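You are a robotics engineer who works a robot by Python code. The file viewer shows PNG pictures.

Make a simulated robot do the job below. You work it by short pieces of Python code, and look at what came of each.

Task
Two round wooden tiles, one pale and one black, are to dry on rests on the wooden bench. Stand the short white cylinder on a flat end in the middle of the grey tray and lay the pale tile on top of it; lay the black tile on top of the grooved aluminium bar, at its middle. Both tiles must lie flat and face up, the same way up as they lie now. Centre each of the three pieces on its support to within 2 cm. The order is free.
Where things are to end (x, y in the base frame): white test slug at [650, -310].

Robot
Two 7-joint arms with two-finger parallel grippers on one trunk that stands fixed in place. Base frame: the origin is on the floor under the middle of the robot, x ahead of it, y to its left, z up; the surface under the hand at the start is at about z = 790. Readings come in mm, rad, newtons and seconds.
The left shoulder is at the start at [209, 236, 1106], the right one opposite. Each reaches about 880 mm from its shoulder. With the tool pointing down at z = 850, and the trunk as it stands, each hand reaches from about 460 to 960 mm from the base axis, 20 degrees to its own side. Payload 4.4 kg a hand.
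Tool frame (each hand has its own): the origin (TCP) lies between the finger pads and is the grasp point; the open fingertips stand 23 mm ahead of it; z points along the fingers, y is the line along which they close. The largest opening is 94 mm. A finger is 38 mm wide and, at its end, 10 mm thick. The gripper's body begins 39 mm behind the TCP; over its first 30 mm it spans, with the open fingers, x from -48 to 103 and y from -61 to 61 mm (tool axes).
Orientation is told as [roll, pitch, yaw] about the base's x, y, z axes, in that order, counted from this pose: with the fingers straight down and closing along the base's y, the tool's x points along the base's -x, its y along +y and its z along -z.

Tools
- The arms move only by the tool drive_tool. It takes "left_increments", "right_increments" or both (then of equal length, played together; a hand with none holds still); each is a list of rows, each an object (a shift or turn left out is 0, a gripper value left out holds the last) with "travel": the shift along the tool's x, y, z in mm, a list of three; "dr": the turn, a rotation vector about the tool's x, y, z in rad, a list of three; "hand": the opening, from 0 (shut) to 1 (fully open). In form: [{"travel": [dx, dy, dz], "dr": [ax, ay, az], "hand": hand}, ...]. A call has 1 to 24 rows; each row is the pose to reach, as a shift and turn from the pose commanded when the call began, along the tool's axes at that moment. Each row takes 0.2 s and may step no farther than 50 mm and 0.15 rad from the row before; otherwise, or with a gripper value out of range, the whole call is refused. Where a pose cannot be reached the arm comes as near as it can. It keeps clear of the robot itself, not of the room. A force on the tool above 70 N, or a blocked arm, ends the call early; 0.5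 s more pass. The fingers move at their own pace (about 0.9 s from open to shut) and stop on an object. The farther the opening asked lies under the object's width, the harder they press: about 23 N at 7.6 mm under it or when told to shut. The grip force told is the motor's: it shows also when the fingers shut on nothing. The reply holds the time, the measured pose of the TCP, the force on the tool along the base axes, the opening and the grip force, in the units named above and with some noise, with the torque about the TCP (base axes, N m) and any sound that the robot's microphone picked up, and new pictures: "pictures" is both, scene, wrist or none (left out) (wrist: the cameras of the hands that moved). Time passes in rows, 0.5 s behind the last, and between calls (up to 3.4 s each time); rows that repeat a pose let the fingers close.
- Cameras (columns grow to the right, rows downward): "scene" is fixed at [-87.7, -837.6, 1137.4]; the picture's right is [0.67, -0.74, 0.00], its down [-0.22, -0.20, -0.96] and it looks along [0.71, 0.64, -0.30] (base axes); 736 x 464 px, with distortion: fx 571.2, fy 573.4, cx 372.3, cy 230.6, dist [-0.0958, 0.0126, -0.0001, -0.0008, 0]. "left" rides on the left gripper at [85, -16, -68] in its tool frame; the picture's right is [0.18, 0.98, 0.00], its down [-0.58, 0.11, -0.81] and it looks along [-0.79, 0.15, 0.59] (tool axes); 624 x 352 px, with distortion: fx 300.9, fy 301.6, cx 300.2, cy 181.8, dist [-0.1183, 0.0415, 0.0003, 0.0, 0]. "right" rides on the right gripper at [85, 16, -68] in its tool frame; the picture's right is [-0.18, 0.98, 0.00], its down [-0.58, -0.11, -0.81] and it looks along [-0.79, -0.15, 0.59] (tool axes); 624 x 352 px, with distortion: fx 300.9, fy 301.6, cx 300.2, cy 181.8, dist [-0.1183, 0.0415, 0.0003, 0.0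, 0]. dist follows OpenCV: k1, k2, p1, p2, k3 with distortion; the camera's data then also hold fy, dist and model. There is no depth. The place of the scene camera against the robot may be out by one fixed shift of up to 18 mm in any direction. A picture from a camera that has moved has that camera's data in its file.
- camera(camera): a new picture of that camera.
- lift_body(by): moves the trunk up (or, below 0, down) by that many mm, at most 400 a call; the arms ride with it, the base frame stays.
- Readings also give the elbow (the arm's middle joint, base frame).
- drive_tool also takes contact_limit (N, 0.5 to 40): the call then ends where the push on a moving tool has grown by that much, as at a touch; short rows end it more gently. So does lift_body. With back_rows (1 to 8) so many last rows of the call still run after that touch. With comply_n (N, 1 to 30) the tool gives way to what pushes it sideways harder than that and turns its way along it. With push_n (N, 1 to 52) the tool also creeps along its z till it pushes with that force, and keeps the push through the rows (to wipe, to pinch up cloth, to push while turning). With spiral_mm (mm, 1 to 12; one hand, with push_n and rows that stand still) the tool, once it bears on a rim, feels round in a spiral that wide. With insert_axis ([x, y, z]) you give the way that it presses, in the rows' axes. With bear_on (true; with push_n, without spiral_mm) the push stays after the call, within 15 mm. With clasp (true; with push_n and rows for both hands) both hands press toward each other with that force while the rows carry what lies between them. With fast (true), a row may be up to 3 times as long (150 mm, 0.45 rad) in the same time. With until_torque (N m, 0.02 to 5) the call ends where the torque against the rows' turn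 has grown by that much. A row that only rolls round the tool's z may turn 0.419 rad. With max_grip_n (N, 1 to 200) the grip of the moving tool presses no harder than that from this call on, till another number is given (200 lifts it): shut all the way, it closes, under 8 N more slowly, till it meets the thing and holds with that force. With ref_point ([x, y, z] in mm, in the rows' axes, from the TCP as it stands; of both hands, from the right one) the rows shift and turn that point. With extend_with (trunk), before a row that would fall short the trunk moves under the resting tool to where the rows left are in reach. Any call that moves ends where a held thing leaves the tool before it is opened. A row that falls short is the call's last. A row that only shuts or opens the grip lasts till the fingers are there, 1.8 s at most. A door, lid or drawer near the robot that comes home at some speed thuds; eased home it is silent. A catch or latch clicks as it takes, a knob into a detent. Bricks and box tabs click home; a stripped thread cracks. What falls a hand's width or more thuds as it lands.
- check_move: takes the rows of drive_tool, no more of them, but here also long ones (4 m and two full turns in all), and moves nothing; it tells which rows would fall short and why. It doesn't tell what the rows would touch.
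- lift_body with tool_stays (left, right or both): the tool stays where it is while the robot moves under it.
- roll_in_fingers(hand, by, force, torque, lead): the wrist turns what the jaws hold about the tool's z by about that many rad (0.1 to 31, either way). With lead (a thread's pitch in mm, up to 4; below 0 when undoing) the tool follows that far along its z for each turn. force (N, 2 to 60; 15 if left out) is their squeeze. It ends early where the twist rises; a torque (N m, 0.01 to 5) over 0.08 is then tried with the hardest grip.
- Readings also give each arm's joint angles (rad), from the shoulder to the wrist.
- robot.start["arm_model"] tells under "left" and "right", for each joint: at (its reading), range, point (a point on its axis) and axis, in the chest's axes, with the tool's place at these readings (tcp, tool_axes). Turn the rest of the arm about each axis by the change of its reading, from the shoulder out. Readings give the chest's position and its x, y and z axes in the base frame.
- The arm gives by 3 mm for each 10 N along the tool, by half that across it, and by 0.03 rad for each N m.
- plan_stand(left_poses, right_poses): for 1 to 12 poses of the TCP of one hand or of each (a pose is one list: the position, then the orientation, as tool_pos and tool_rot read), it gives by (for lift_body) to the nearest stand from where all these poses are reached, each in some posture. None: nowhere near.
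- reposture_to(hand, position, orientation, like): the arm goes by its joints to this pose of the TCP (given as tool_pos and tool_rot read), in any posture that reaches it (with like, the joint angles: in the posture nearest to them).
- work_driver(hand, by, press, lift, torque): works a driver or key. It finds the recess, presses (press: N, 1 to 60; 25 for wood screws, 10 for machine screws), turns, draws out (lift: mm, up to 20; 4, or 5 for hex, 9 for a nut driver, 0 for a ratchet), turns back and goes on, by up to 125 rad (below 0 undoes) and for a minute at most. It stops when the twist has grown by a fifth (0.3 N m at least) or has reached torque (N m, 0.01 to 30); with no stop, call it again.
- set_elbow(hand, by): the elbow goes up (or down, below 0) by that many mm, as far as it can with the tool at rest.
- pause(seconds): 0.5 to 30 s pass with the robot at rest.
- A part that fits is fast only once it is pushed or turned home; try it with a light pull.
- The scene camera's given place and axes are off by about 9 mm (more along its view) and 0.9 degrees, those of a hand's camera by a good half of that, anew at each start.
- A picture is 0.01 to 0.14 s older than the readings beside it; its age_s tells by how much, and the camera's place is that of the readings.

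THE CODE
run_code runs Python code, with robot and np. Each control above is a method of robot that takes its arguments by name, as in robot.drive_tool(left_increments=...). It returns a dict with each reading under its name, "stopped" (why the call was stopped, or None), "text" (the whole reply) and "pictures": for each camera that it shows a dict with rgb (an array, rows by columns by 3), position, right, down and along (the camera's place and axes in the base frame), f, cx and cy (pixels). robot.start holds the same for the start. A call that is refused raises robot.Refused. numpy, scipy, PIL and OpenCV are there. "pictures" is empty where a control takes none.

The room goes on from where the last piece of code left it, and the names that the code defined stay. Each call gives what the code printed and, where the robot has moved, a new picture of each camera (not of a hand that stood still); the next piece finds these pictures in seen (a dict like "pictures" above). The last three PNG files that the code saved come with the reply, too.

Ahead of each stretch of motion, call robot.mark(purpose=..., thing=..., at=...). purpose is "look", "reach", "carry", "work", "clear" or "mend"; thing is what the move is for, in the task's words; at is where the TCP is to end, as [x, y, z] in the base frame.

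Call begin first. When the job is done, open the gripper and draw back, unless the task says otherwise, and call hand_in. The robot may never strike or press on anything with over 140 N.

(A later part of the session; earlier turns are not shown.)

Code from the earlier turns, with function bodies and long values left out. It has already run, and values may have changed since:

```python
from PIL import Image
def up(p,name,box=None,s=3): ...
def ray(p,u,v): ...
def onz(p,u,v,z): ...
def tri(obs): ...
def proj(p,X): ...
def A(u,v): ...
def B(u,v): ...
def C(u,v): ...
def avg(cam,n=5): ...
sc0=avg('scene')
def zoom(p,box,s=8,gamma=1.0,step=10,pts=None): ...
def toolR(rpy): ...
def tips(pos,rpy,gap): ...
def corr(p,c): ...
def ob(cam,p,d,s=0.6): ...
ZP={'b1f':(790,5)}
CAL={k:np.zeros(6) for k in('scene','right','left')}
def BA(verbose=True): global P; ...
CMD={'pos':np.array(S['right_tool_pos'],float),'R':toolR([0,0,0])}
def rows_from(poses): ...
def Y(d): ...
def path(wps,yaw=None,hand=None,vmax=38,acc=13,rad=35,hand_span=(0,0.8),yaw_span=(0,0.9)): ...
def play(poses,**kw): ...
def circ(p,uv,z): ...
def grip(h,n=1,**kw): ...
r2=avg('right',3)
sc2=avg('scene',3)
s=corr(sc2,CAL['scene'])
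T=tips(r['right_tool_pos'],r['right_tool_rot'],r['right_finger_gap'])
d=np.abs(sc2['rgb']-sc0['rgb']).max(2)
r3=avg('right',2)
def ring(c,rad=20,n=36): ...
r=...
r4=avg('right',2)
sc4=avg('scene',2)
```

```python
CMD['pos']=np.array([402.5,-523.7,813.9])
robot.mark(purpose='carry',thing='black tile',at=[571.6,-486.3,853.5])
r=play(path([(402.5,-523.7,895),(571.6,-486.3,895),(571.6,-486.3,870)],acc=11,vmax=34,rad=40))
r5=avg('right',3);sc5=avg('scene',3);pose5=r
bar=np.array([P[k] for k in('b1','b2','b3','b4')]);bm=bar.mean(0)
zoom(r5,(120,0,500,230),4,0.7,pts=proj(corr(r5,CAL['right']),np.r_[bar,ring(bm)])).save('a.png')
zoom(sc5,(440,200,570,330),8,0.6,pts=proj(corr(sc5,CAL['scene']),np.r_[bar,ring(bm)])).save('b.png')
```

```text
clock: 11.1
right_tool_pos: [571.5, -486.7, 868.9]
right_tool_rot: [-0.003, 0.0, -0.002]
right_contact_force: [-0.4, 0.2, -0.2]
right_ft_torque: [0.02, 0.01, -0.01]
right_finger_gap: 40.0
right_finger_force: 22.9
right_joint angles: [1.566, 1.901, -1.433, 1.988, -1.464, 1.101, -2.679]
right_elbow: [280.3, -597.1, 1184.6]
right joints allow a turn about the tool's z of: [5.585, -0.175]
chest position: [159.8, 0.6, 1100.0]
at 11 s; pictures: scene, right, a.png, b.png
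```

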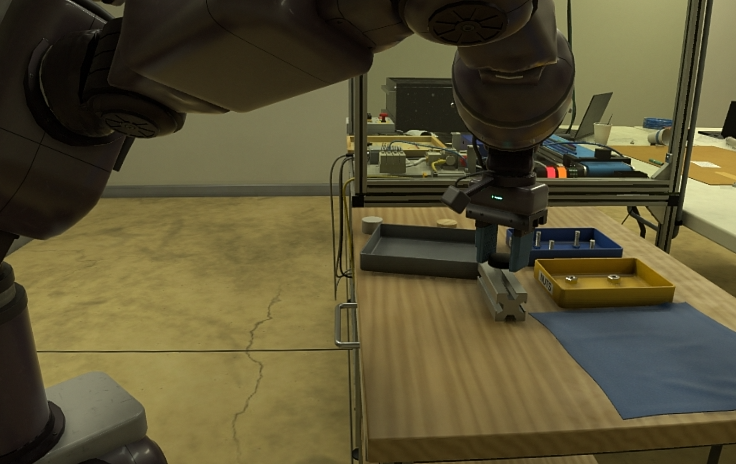

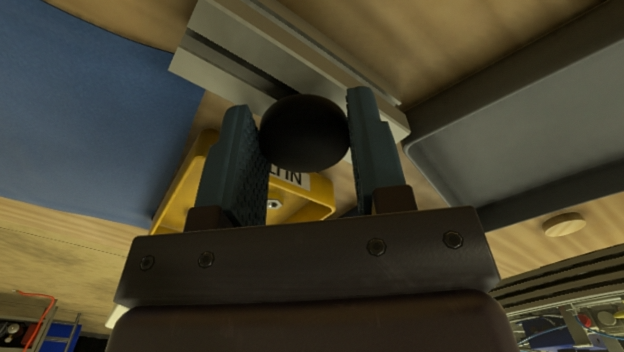

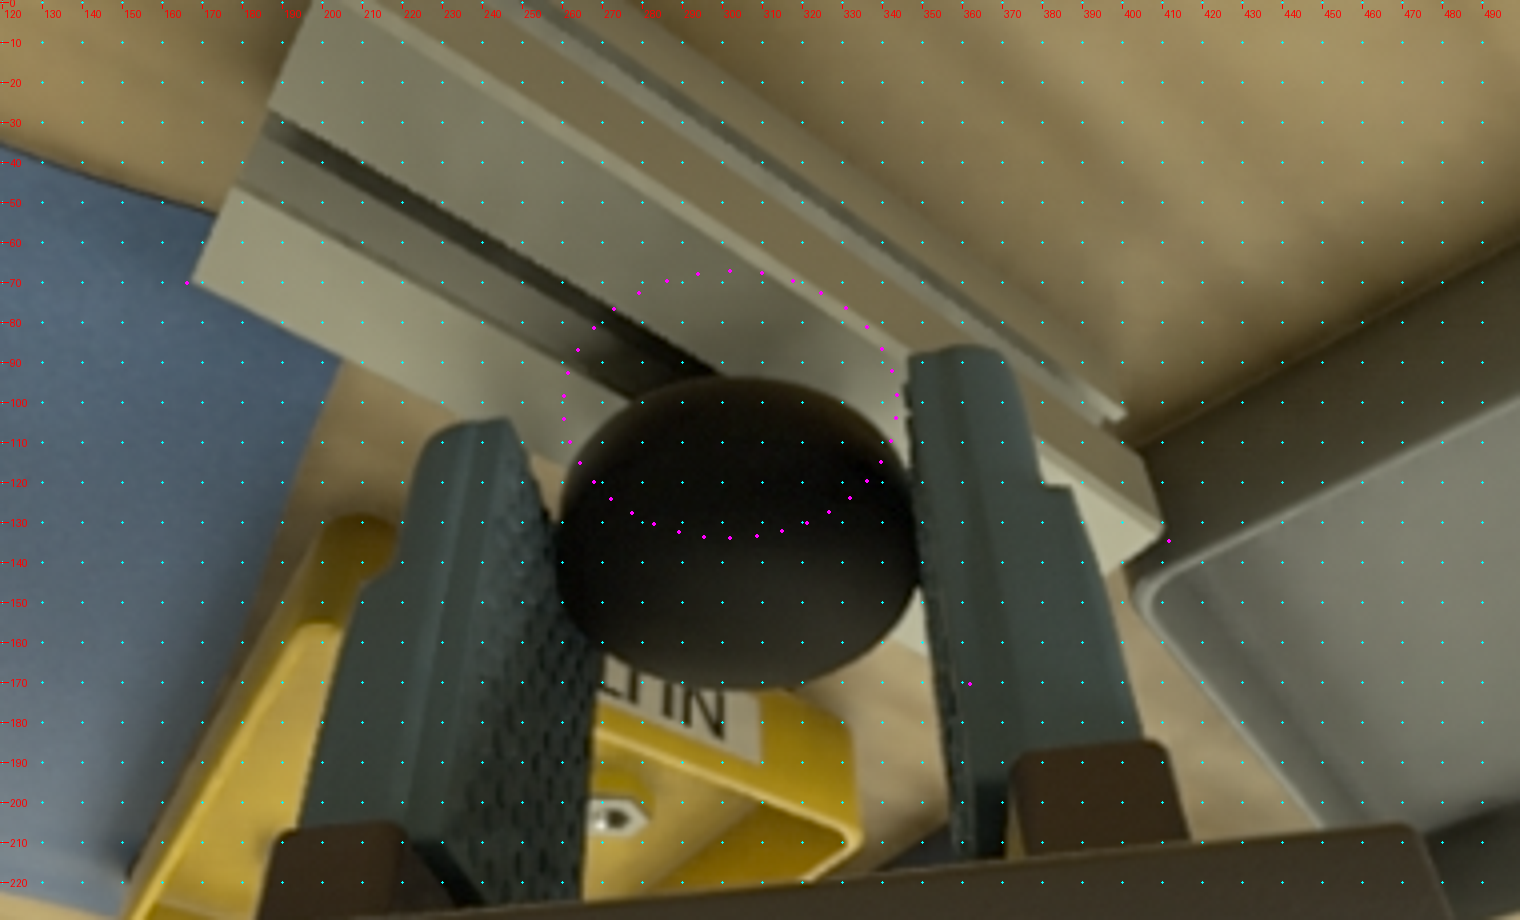

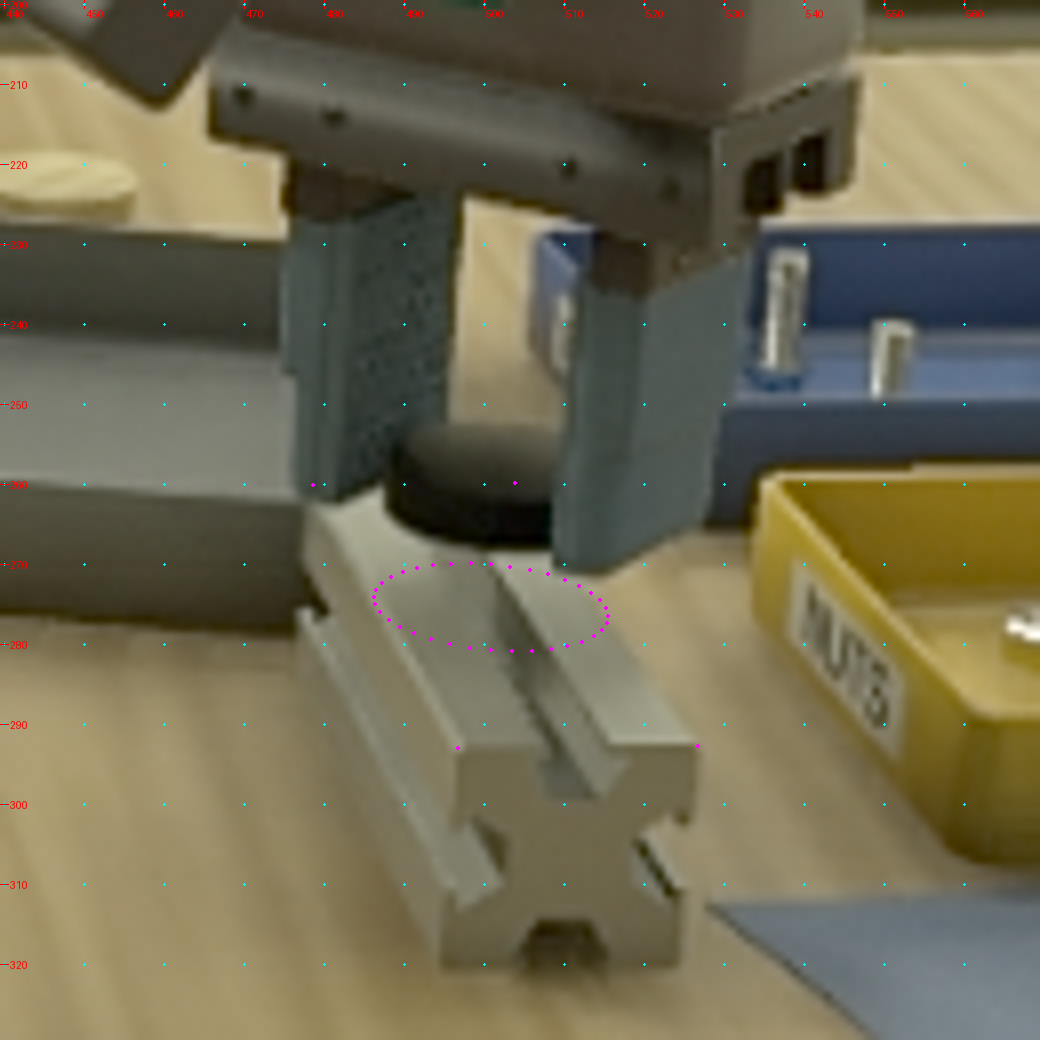

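```python
robot.mark(purpose='carry',thing='black tile',at=[571.3,-486.3,853.5])
r=play([(np.array([571.3,-486.3,z]),0.,None) for z in(866,861,857.5,855.5,854,852.5,851)],contact_limit=2.5)
r6=avg('right',2);sc6=avg('scene',2)
zoom(sc6,(440,200,570,330),8,0.6,pts=proj(corr(sc6,CAL['scene']),np.r_[bar,ring(bm)])).save('b.png')
```

```text
clock: 13.0
right_tool_pos: [571.3, -486.5, 854.5]
right_tool_rot: [-0.003, 0.0, -0.002]
right_contact_force: [0.0, 0.3, 0.8]
right_ft_torque: [-0.02, 0.0, 0.01]
right_finger_gap: 40.0
right_finger_force: 23.0
right_joint angles: [1.539, 1.883, -1.443, 1.979, -1.484, 1.068, -2.672]
right_elbow: [289.6, -598.9, 1181.8]
right joints allow a turn about the tool's z of: [5.585, -0.175]
chest position: [159.8, 0.6, 1100.0]
stopped in row 7 (right hand): the force on the tool changed by as much as was asked; the commanded pose now lies on the row's line, as far along as the tool got
at 13 s; pictures: scene, right, b.png
```

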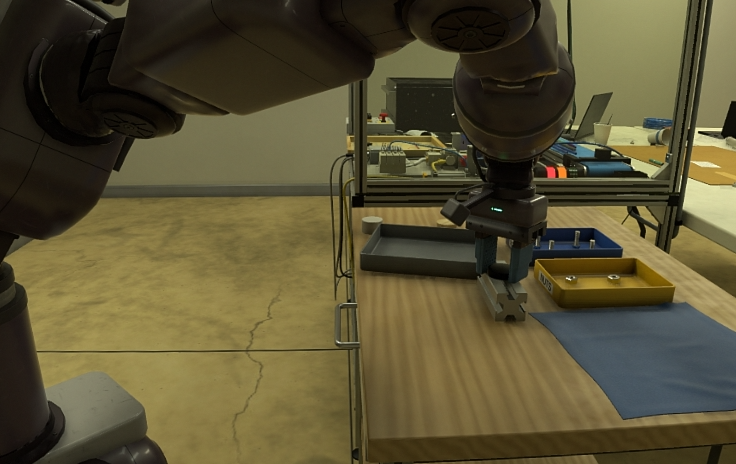

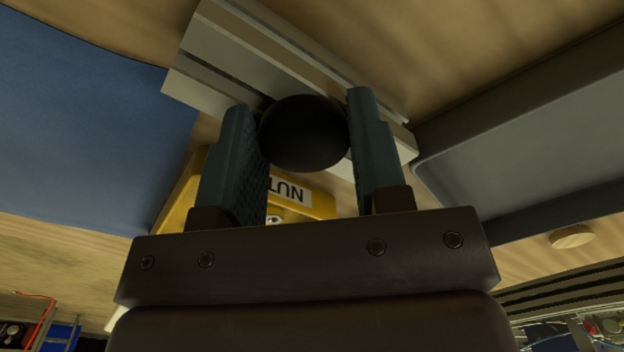

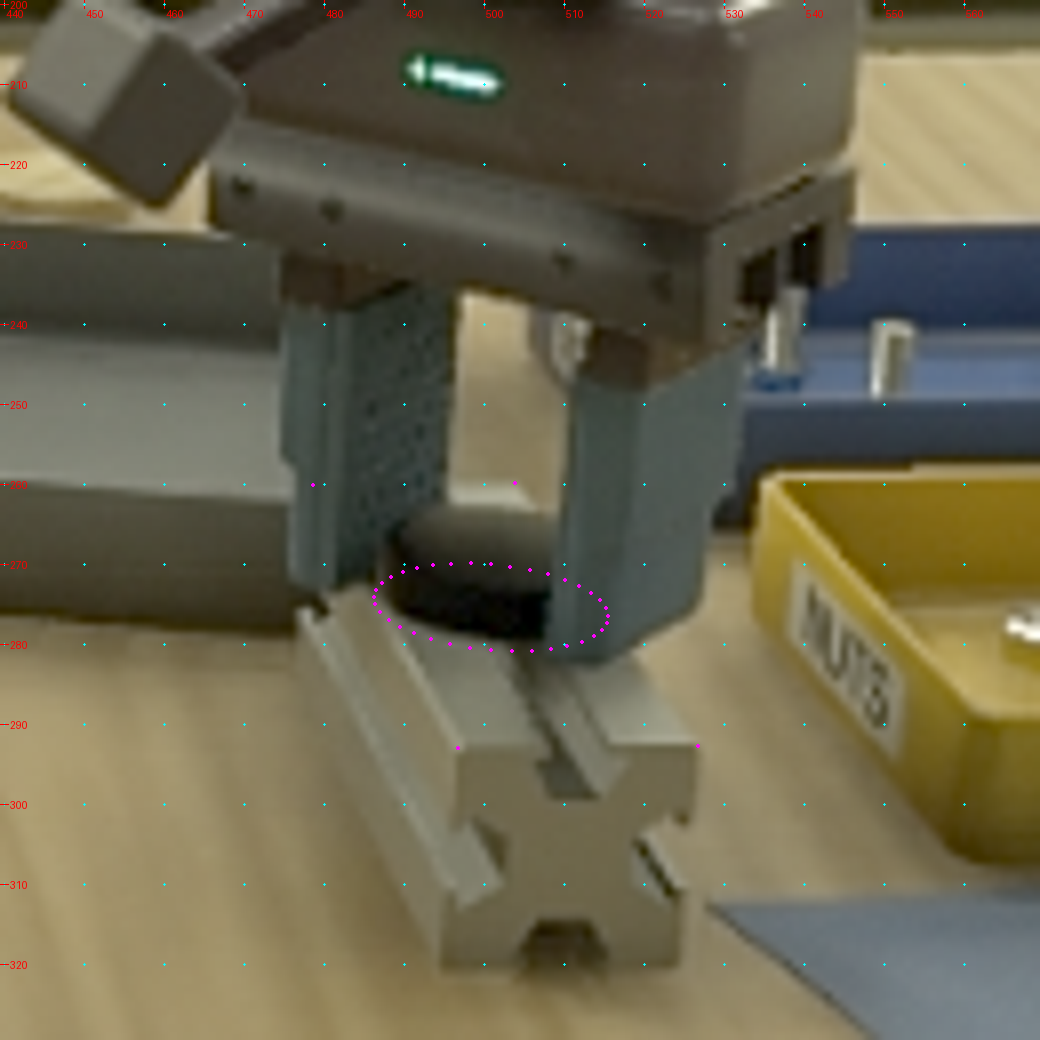

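```python
pp=path([(571.3,-486.5,910),(686,-141.5,905),(686,-141.5,872)],yaw=22,acc=12,vmax=42,rad=32,yaw_span=(0.12,0.9))
ck=robot.check_move(right_increments=rows_from([(p,Y(y),h) for p,y,h in pp]+[((688,-140.5,818),Y(22),None)]))
print(len(pp),ck['text'])
if 'every row' in ck['text']:
    robot.mark(purpose='clear',thing='black tile',at=[571.3,-486.5,854.5])
    r=grip(0.68)
    robot.mark(purpose='reach',thing='short white cylinder',at=[688,-140.5,819])
    r=play(pp)
    r7=avg('right',3);sc7=avg('scene',3);l7=avg('left',2);pose7=r
    tray=np.array([P[k] for k in('t1','t2','t3','t4')])
    zoom(r7,(120,0,500,230),4,0.8,pts=proj(corr(r7,CAL['right']),np.r_[tray[1:2],ring(P['cyl'])])).save('a.png')
    zoom(sc7,(330,160,550,330),7,0.7,pts=proj(corr(sc7,CAL['scene']),np.r_[ring(P['cyl'],n=12),ring(bm+[0,0,11],n=12)])).save('b.png')
```

```text
14 every row is in reach
clock: 13.7
right_tool_pos: [571.3, -486.5, 854.5]
right_tool_rot: [-0.003, 0.0, -0.002]
right_contact_force: [0.5, 0.3, -0.2]
right_mean force: [-0.15, 0.06, -0.09]
right_ft_torque: [-0.01, 0.03, 0.0]
right_finger_gap: 63.9
right_finger_force: 0.1
right_joint angles: [1.539, 1.881, -1.443, 1.979, -1.484, 1.068, -2.672]
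right_elbow: [289.6, -598.9, 1181.8]
right joints allow a turn about the tool's z of: [5.585, -0.175]
chest position: [159.8, 0.6, 1100.0]
clock: 16.9
right_tool_pos: [686.5, -141.3, 871.2]
right_tool_rot: [0.002, -0.001, 0.385]
right_contact_force: [-0.2, -0.1, 0.4]
right_ft_torque: [-0.02, 0.0, 0.05]
right_finger_gap: 63.9
right_finger_force: 0.0
right_joint angles: [1.812, 1.075, -1.335, 1.826, -1.639, 1.422, -2.36]
right_elbow: [524.5, -445.6, 1087.5]
right joints allow a turn about the tool's z of: [5.411, -0.524]
chest position: [160.0, 0.7, 1099.7]
at 17 s; pictures: scene, right, a.png, b.png
```

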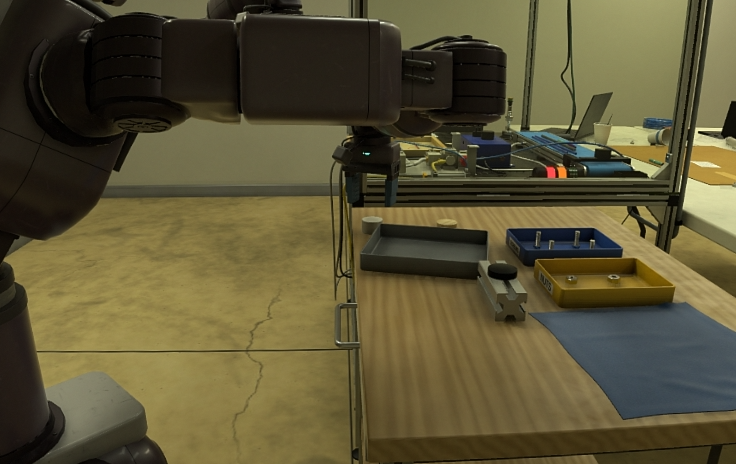

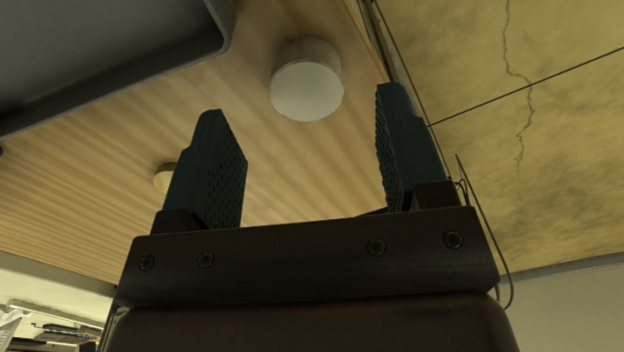

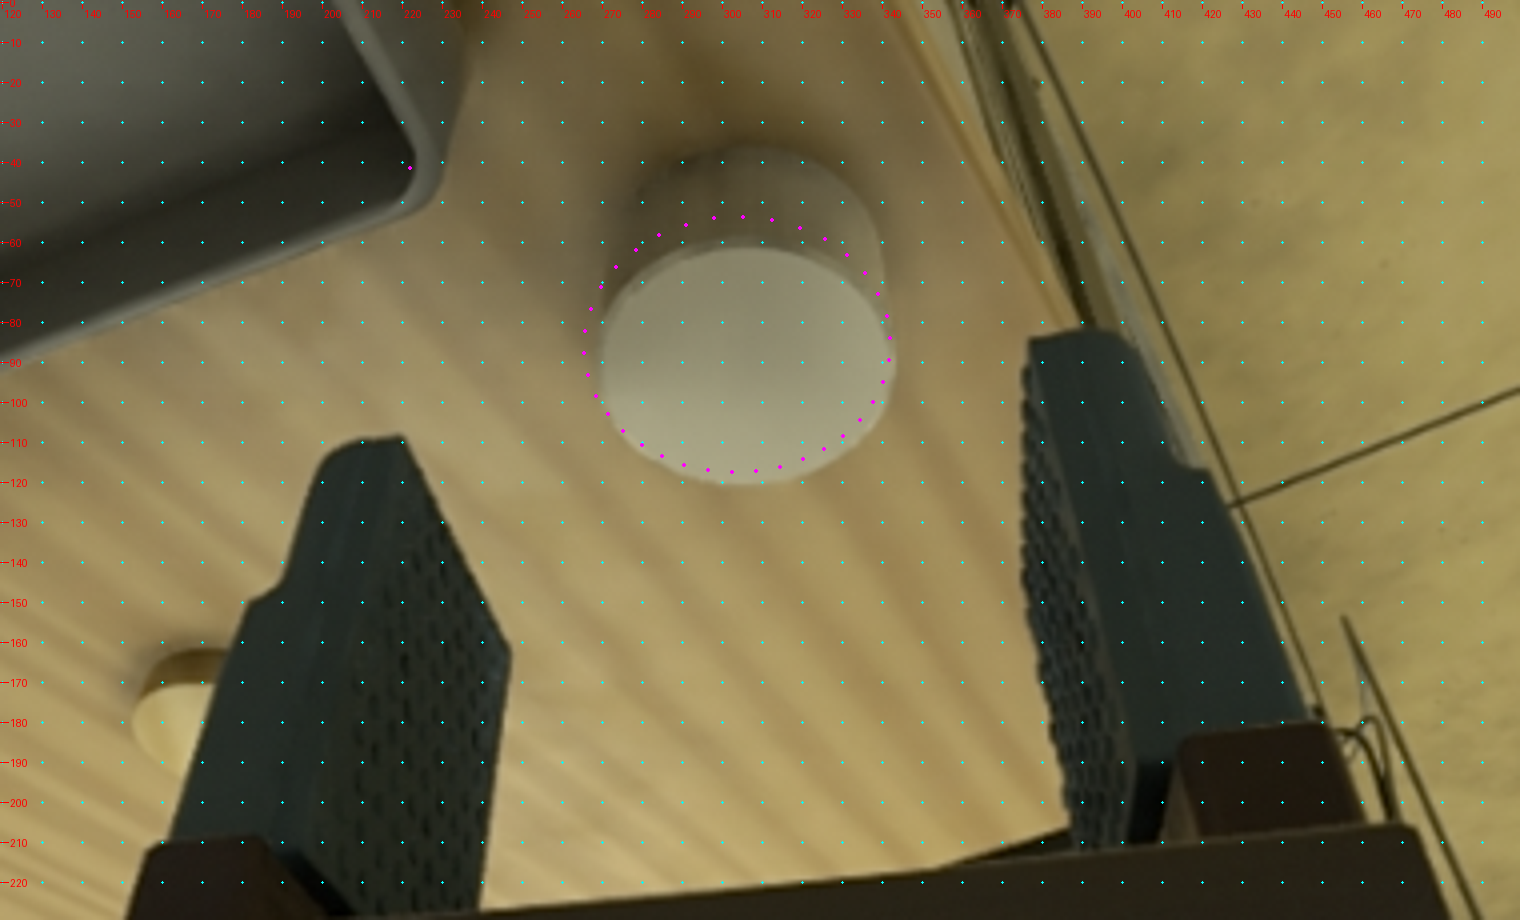

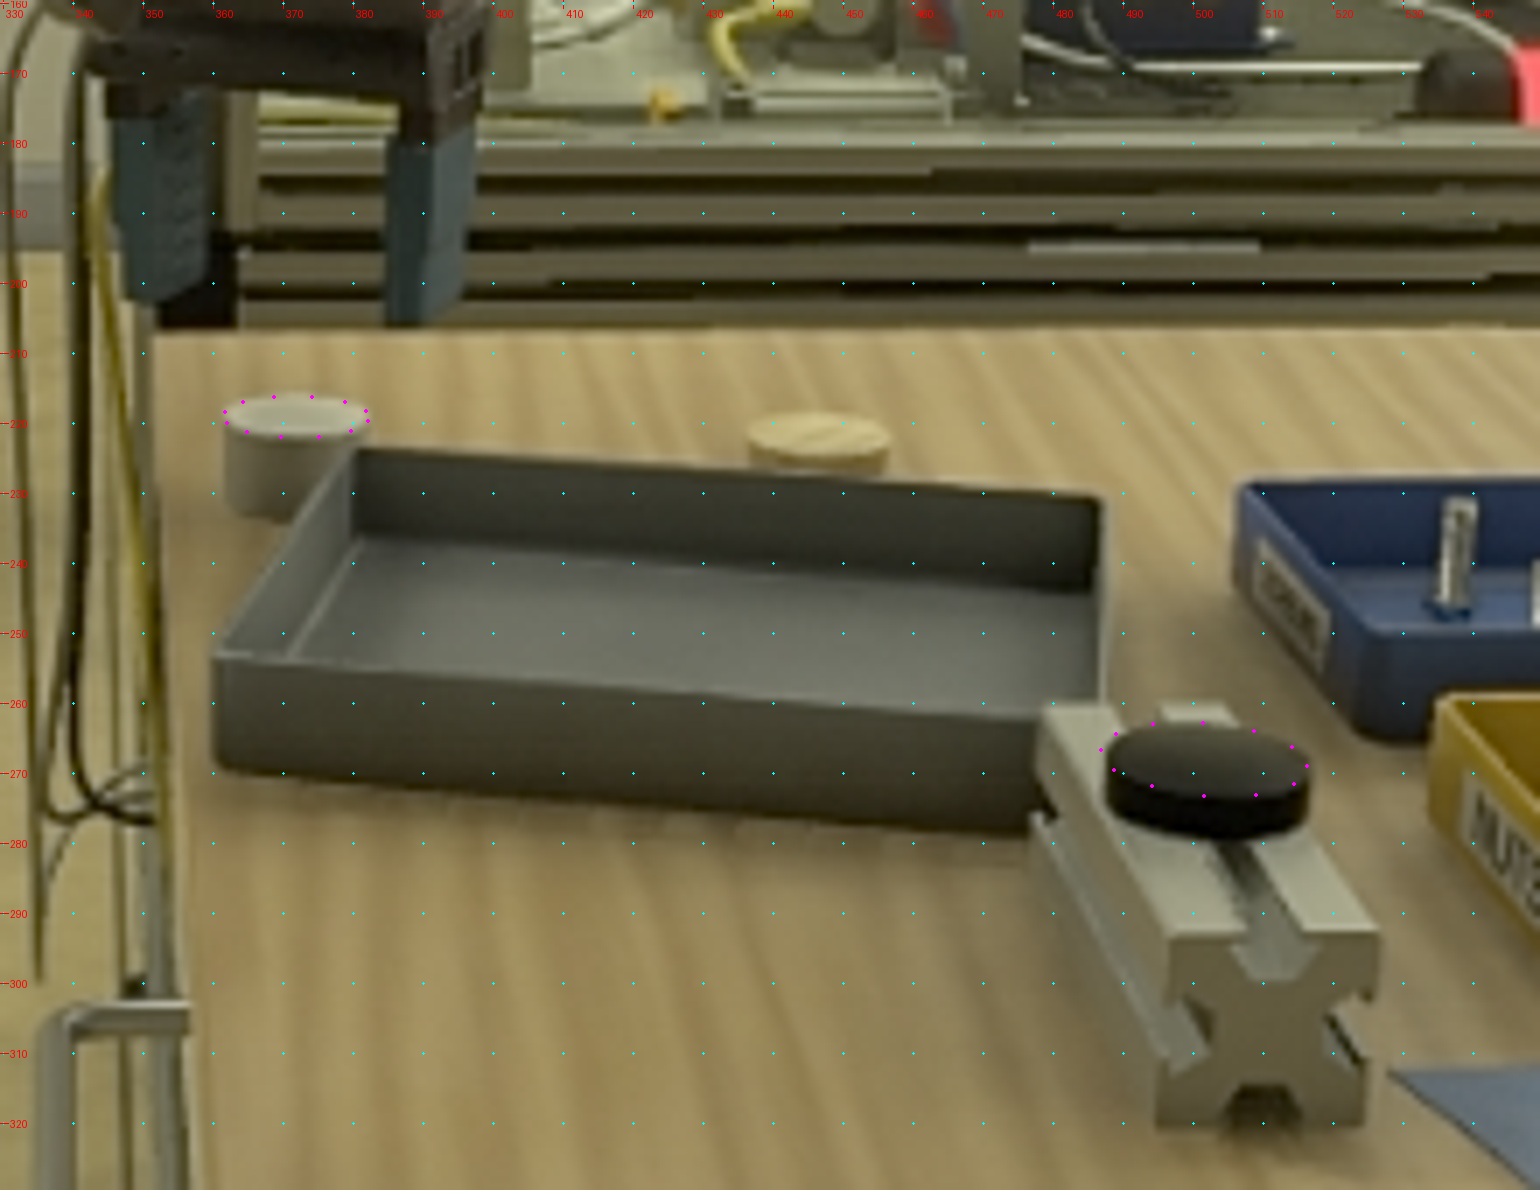

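```python
rim=[(269.3,91),(343.2,90),(305,120.8),(306,61),(280,112),(332,111.8)]
c,rad,e=circ(corr(r7,CAL['right']),rim,814);print(c,rad,e)
ob('right',r7,{'cyl':proj(corr(r7,CAL['right']),c)[0]},0.8)
ob('right',r7,{'t2':(224.5,47)},2)
ob('right',r5,{'b2':(167,69.8),'b3':(410.5,132.3)},1)
ob('right',r5,{'t4':(405,150)},2)
ZP['black']=(799.3,0.7);ZP['b1']=(829.3,0.7)
BA()
tray=np.array([P[k] for k in('t1','t2','t3','t4')]);print('tray',tray.mean(0))
c,rad,e=circ(corr(r7,CAL['right']),rim,P['cyl'][2]);print(c,rad,e)
g=np.array([c[0],c[1],820.])
if np.linalg.norm(g[:2]-[690,-139])<6:
    robot.mark(purpose='reach',thing='short white cylinder',at=g.tolist())
    r=play(path([(g[0],g[1],848),g],acc=8,vmax=5,rad=8),contact_limit=5)
    if not r['stopped'] and abs(r['right_contact_force'][2])<3:
        q=robot.camera(camera='right')['pictures']['right']
        zoom(q,(150,40,450,230),4,0.7,pts=proj(corr(q,CAL['right']),ring(c))).save('a.png')
```

```text
[ 690.869 -138.677  814.   ] 19.365282894607173 0.17824723042087243
scene [-0.1  14.2  -0.75 -0.45  0.55 -0.28] [1.51 1.57 1.69 0.11 0.11 0.13]
right [ -1.17   2.81 -11.2    0.3    0.02   0.1 ] [0.63 0.62 1.15 0.1  0.11 0.13]
left [ 2.63  3.59  1.15 -0.49  0.05  0.  ] [2.09 2.73 2.95 0.36 0.28 0.3 ]
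b1 [ 514.3 -513.2  828.9] [1.1 0.8 0.6]
b1f [ 514.9 -513.6  789.9] [1.6 0.9 1.2]
b2 [ 540.9 -541.7  829. ] [0.9 0.7 0.7]
b3 [ 601.1 -431.7  828.8] [1.2 0.8 0.7]
b4 [ 628.4 -458.9  828.8] [1.4 1.  0.7]
black [ 374.7 -550.8  799.4] [0.8 0.6 0.6]
blackf [ 375.  -550.9  789.9] [2.6 1.9 1.3]
cyl [ 691.2 -138.6  813.4] [1.3 0.8 1.3]
n1 [ 700.2 -536.4  800.9] [2.1 1.1 1.3]
n2 [ 747.9 -584.3  800.9] [2.3 1.2 1.4]
pale [ 811.  -228.7  799.5] [1.8 1.3 0.7]
s1 [ 811.  -424.   824.1] [6.5 3.2 2. ]
s2 [ 861.9 -474.7  824.1] [7.1 3.  2.1]
s3 [ 779.9 -463.7  824.1] [3.8 1.7 2. ]
s4 [ 831.7 -514.2  824.1] [6.8 2.7 2.1]
t1 [ 527.3 -262.3  818.4] [1.6 1.5 1.2]
t2 [ 669.2 -181.   818.5] [1.2 0.9 1.2]
t3 [ 766.1 -346.7  818.3] [1.9 1.4 1.2]
t4 [ 625.7 -430.   818.4] [1.9 1.2 1.3]
big res []
tray [ 647.09  -305.005  818.374]
[ 691.456 -138.458  813.382] 19.654567425334957 0.18635029885312804
clock: 19.6
right_tool_pos: [691.4, -139.5, 818.2]
right_tool_rot: [0.002, -0.001, 0.385]
right_contact_force: [-1.1, 0.4, 0.1]
right_ft_torque: [0.01, 0.02, -0.01]
right_finger_gap: 63.9
right_finger_force: 0.1
right_joint angles: [1.756, 1.025, -1.384, 1.765, -1.703, 1.346, -2.374]
right_elbow: [525.0, -435.4, 1060.1]
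right joints allow a turn about the tool's z of: [5.411, -0.524]
chest position: [159.7, 0.6, 1100.2]
at 20 s; pictures: scene, right, a.png
```

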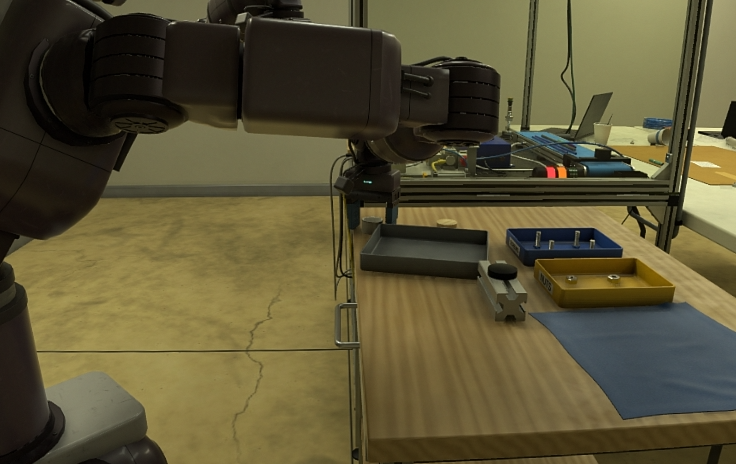

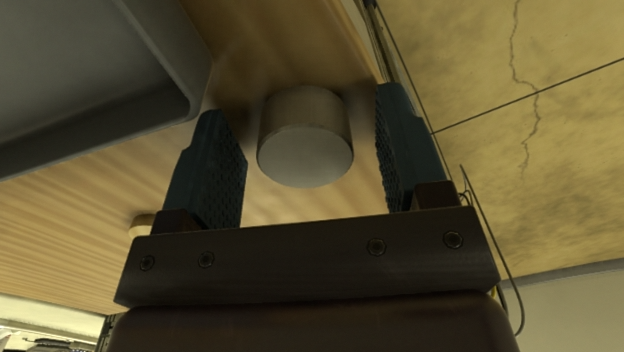

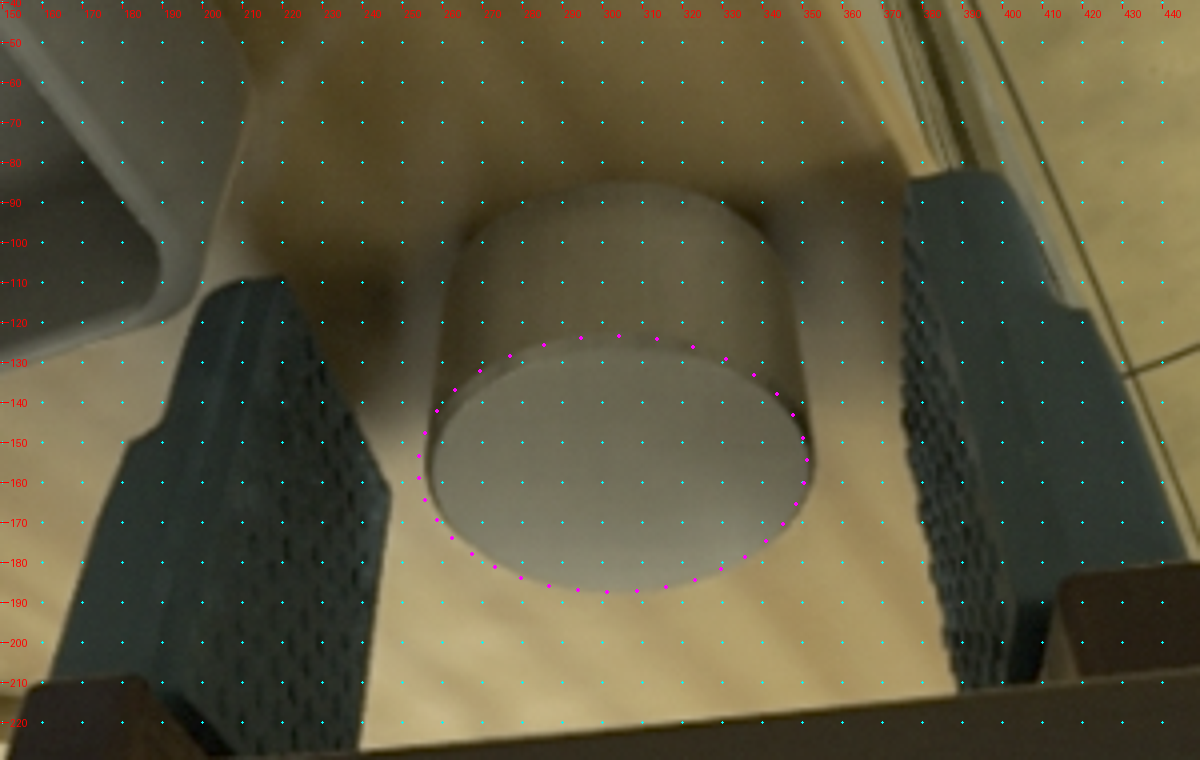

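```python
r=grip(0.0);gc=np.array(r['right_tool_pos'])
if 35<r['right_finger_gap']<44:
    CMD['pos']=gc+[0,0,0.4]
    robot.mark(purpose='carry',thing='short white cylinder',at=[648.3,-307,821])
    r=play(path([(gc[0],gc[1],885),(648.3,-307,885),(648.3,-307,836)],acc=11,vmax=34,rad=30))
    r8=avg('right',3);sc8=avg('scene',3)
    zoom(r8,(0,0,624,240),3,0.7,step=20,pts=proj(corr(r8,CAL['right']),np.r_[tray[1:],ring([648.3,-307,792]),ring(P['pale'],n=12)])).save('a.png')
    zoom(sc8,(340,170,550,310),7,0.7,pts=proj(corr(sc8,CAL['scene']),np.r_[tray,ring([648.3,-307,792],n=12)])).save('b.png')
```

```text
clock: 20.6
right_tool_pos: [691.4, -139.5, 818.5]
right_tool_rot: [0.002, -0.001, 0.385]
right_contact_force: [-0.2, -0.2, 0.0]
right_mean force: [-0.04, -0.06, 0.07]
right_ft_torque: [-0.05, 0.01, -0.02]
right_finger_gap: 39.9
right_finger_force: 23.3
right_joint angles: [1.754, 1.025, -1.384, 1.765, -1.703, 1.346, -2.374]
right_elbow: [525.0, -435.4, 1060.1]
right joints allow a turn about the tool's z of: [5.411, -0.524]
chest position: [159.6, 0.6, 1100.2]
clock: 23.2
right_tool_pos: [647.9, -305.6, 836.2]
right_tool_rot: [0.0, 0.005, 0.384]
right_contact_force: [-0.2, -0.1, -1.1]
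right_ft_torque: [-0.02, -0.01, 0.01]
right_finger_gap: 39.9
right_finger_force: 23.0
right_joint angles: [1.63, 1.443, -1.344, 1.948, -1.644, 1.265, -2.616]
right_elbow: [419.2, -544.5, 1103.4]
right joints allow a turn about the tool's z of: [5.585, -0.349]
chest position: [160.1, 0.6, 1099.7]
at 23 s; pictures: scene, right, a.png, b.png
```

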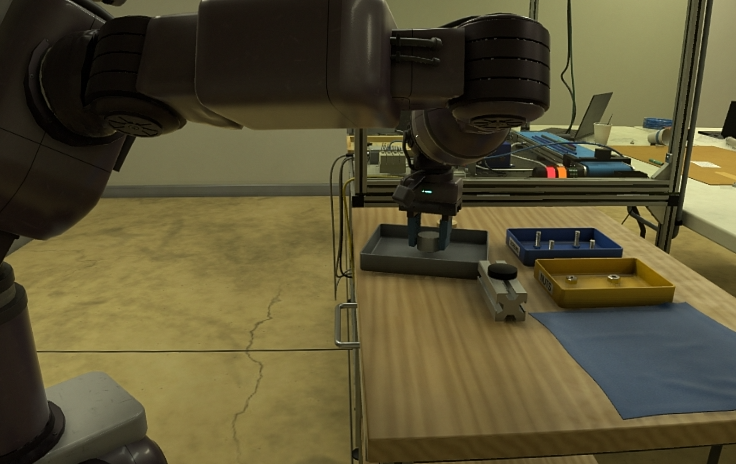

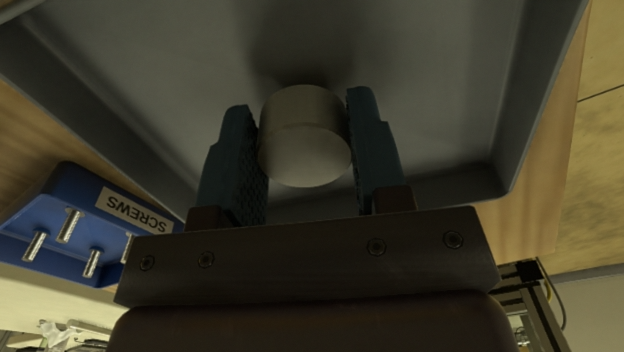

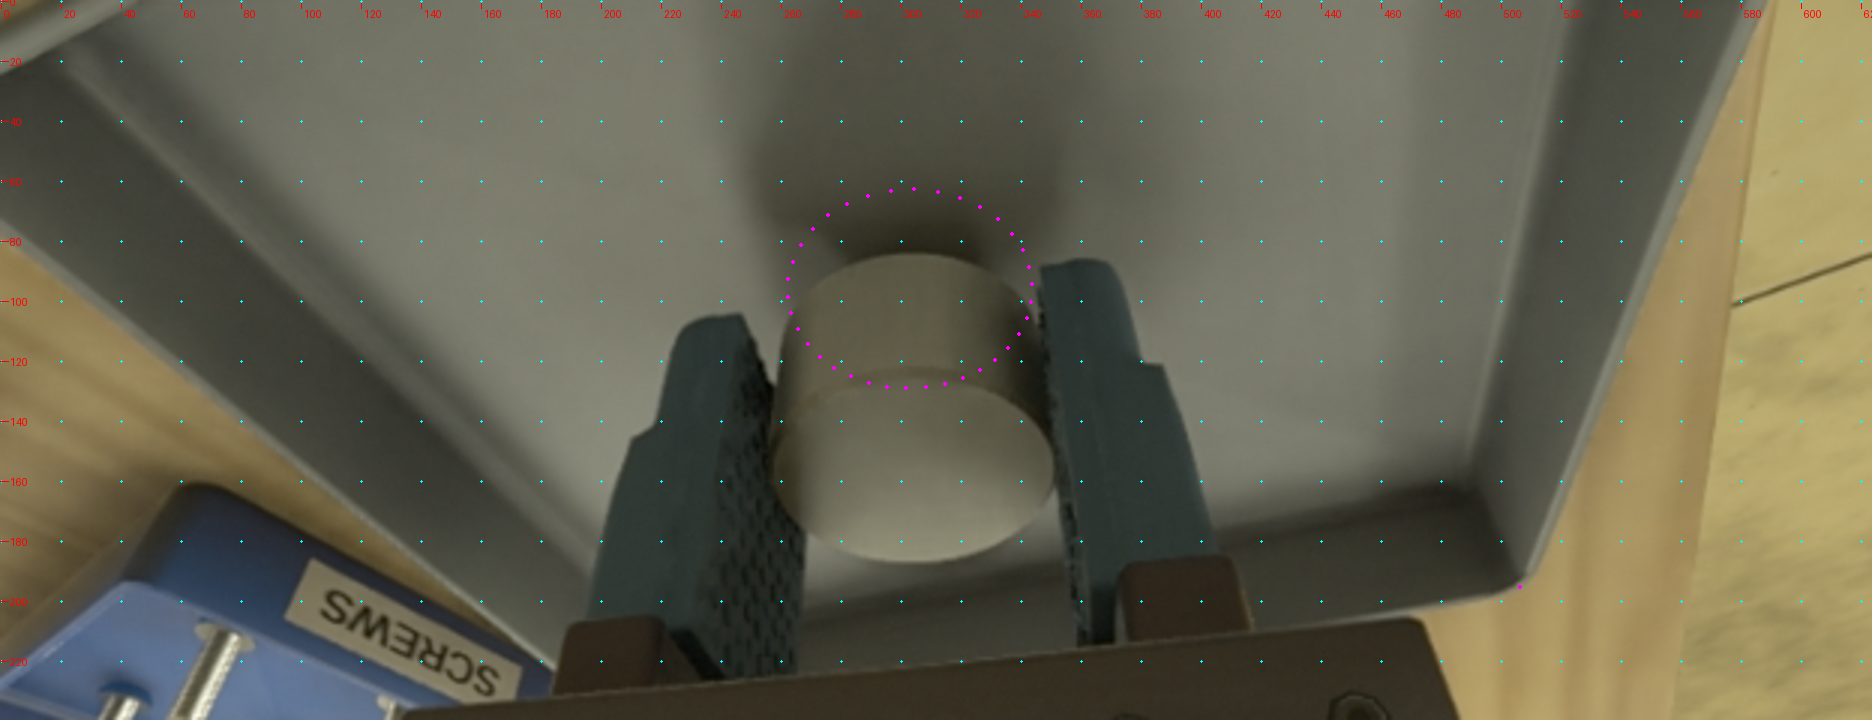

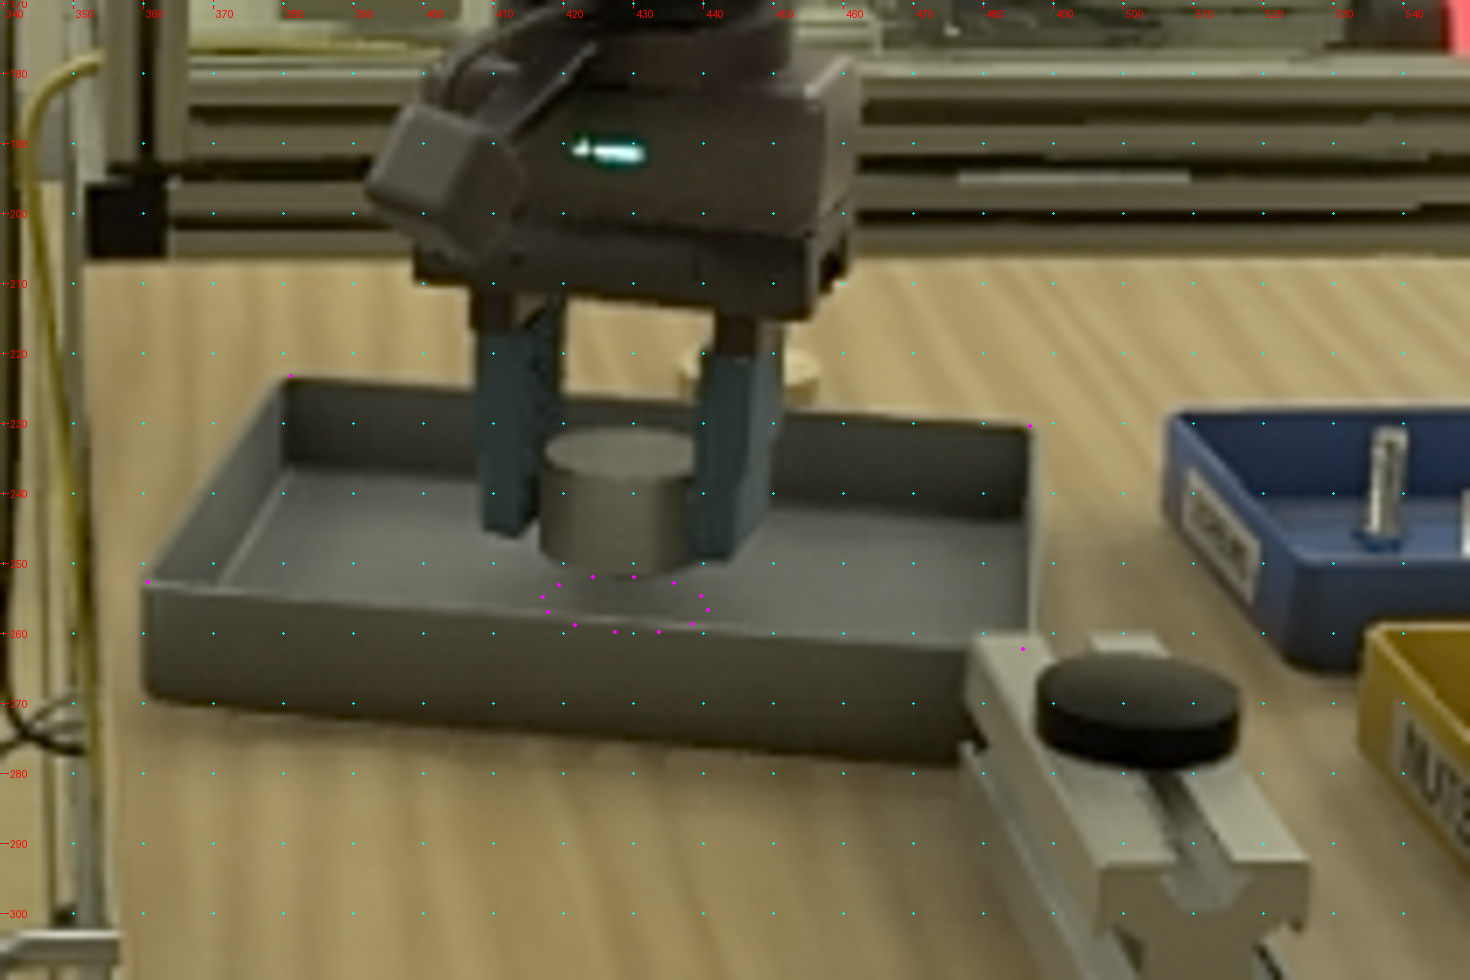

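```python
robot.mark(purpose='carry',thing='short white cylinder',at=[648,-306,821])
r=play([(np.array([648.3,-307.5,z]),22.,None) for z in(832,827,824,822,820.5,819,817.5,816)],contact_limit=2.5)
pc=np.array(r['right_tool_pos'])
```

```text
clock: 24.8
right_tool_pos: [647.8, -306.9, 824.0]
right_tool_rot: [0.0, 0.003, 0.384]
right_contact_force: [-0.4, -0.2, 0.4]
right_ft_torque: [0.06, -0.01, 0.01]
right_finger_gap: 39.8
right_finger_force: 22.8
right_joint angles: [1.611, 1.431, -1.349, 1.937, -1.662, 1.246, -2.616]
right_elbow: [421.3, -544.9, 1098.6]
right joints allow a turn about the tool's z of: [5.585, -0.349]
chest position: [160.0, 0.6, 1099.7]
stopped in row 6 (right hand): the force on the tool changed by as much as was asked; the commanded pose now lies on the row's line, as far along as the tool got
at 25 s; pictures: scene, right
```

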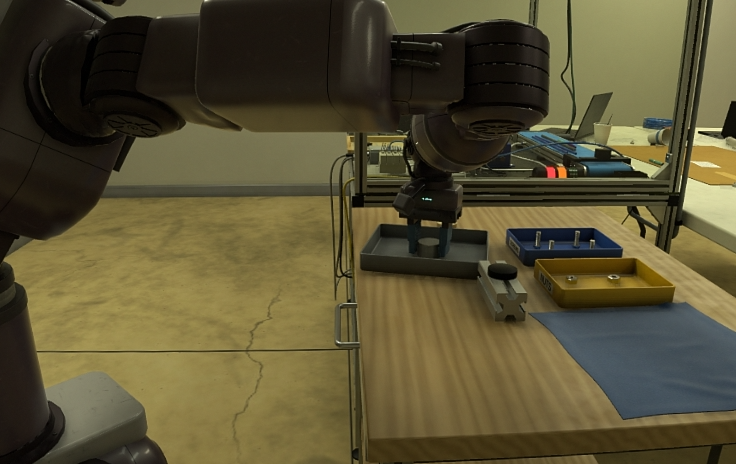

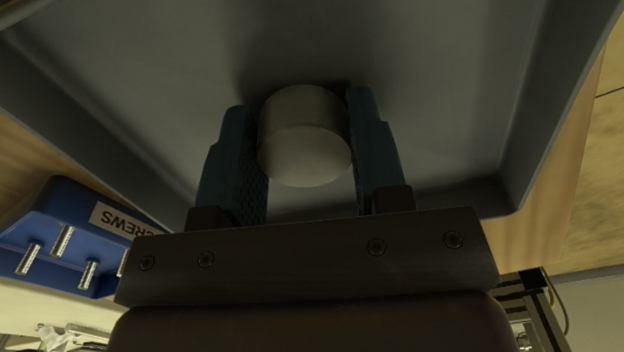

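```python
pp=path([(pc[0],pc[1],886),(809,-229,886),(809,-229,852)],yaw=10,acc=11,vmax=34,rad=28,yaw_span=(0.2,0.9))
ck=robot.check_move(right_increments=rows_from([(p,Y(y),h) for p,y,h in pp]+[((811,-228.7,813),Y(10),None)]))
print(len(pp),ck['text'])
if 'every row' in ck['text']:
    robot.mark(purpose='clear',thing='short white cylinder',at=pc.tolist())
    r=grip(0.68)
    robot.mark(purpose='reach',thing='pale tile',at=[811,-228.7,814])
    r=play(pp)
    r9=avg('right',3);sc9=avg('scene',3)
    zoom(r9,(150,0,450,200),5,0.8,pts=proj(corr(r9,CAL['right']),ring(P['pale']))).save('a.png')
    zoom(sc9,(340,170,550,310),7,0.7,pts=proj(corr(sc9,CAL['scene']),np.r_[ring(P['pale'],n=12),ring([pc[0],pc[1],818.5],n=12)])).save('b.png')
```

```text
11 every row is in reach
clock: 25.5
right_tool_pos: [647.8, -306.9, 824.0]
right_tool_rot: [0.0, 0.003, 0.384]
right_contact_force: [0.2, 1.7, -0.1]
right_mean force: [0.43, -0.14, 0.0]
right_ft_torque: [-0.01, 0.0, 0.01]
right_finger_gap: 63.7
right_finger_force: 0.1
right_joint angles: [1.611, 1.431, -1.349, 1.937, -1.662, 1.246, -2.616]
right_elbow: [421.3, -544.9, 1098.6]
right joints allow a turn about the tool's z of: [5.585, -0.349]
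chest position: [160.0, 0.6, 1099.8]
clock: 28.2
right_tool_pos: [810.2, -228.0, 850.9]
right_tool_rot: [-0.001, -0.004, 0.173]
right_contact_force: [0.3, -0.3, -0.4]
right_ft_torque: [0.01, 0.0, -0.02]
right_finger_gap: 63.7
right_finger_force: 0.0
right_joint angles: [1.78, 1.011, -1.307, 1.318, -1.604, 1.407, -2.604]
right_elbow: [531.5, -423.9, 1073.3]
right joints allow a turn about the tool's z of: [5.585, -0.349]
chest position: [159.5, 0.6, 1100.4]
at 28 s; pictures: scene, right, a.png, b.png
```

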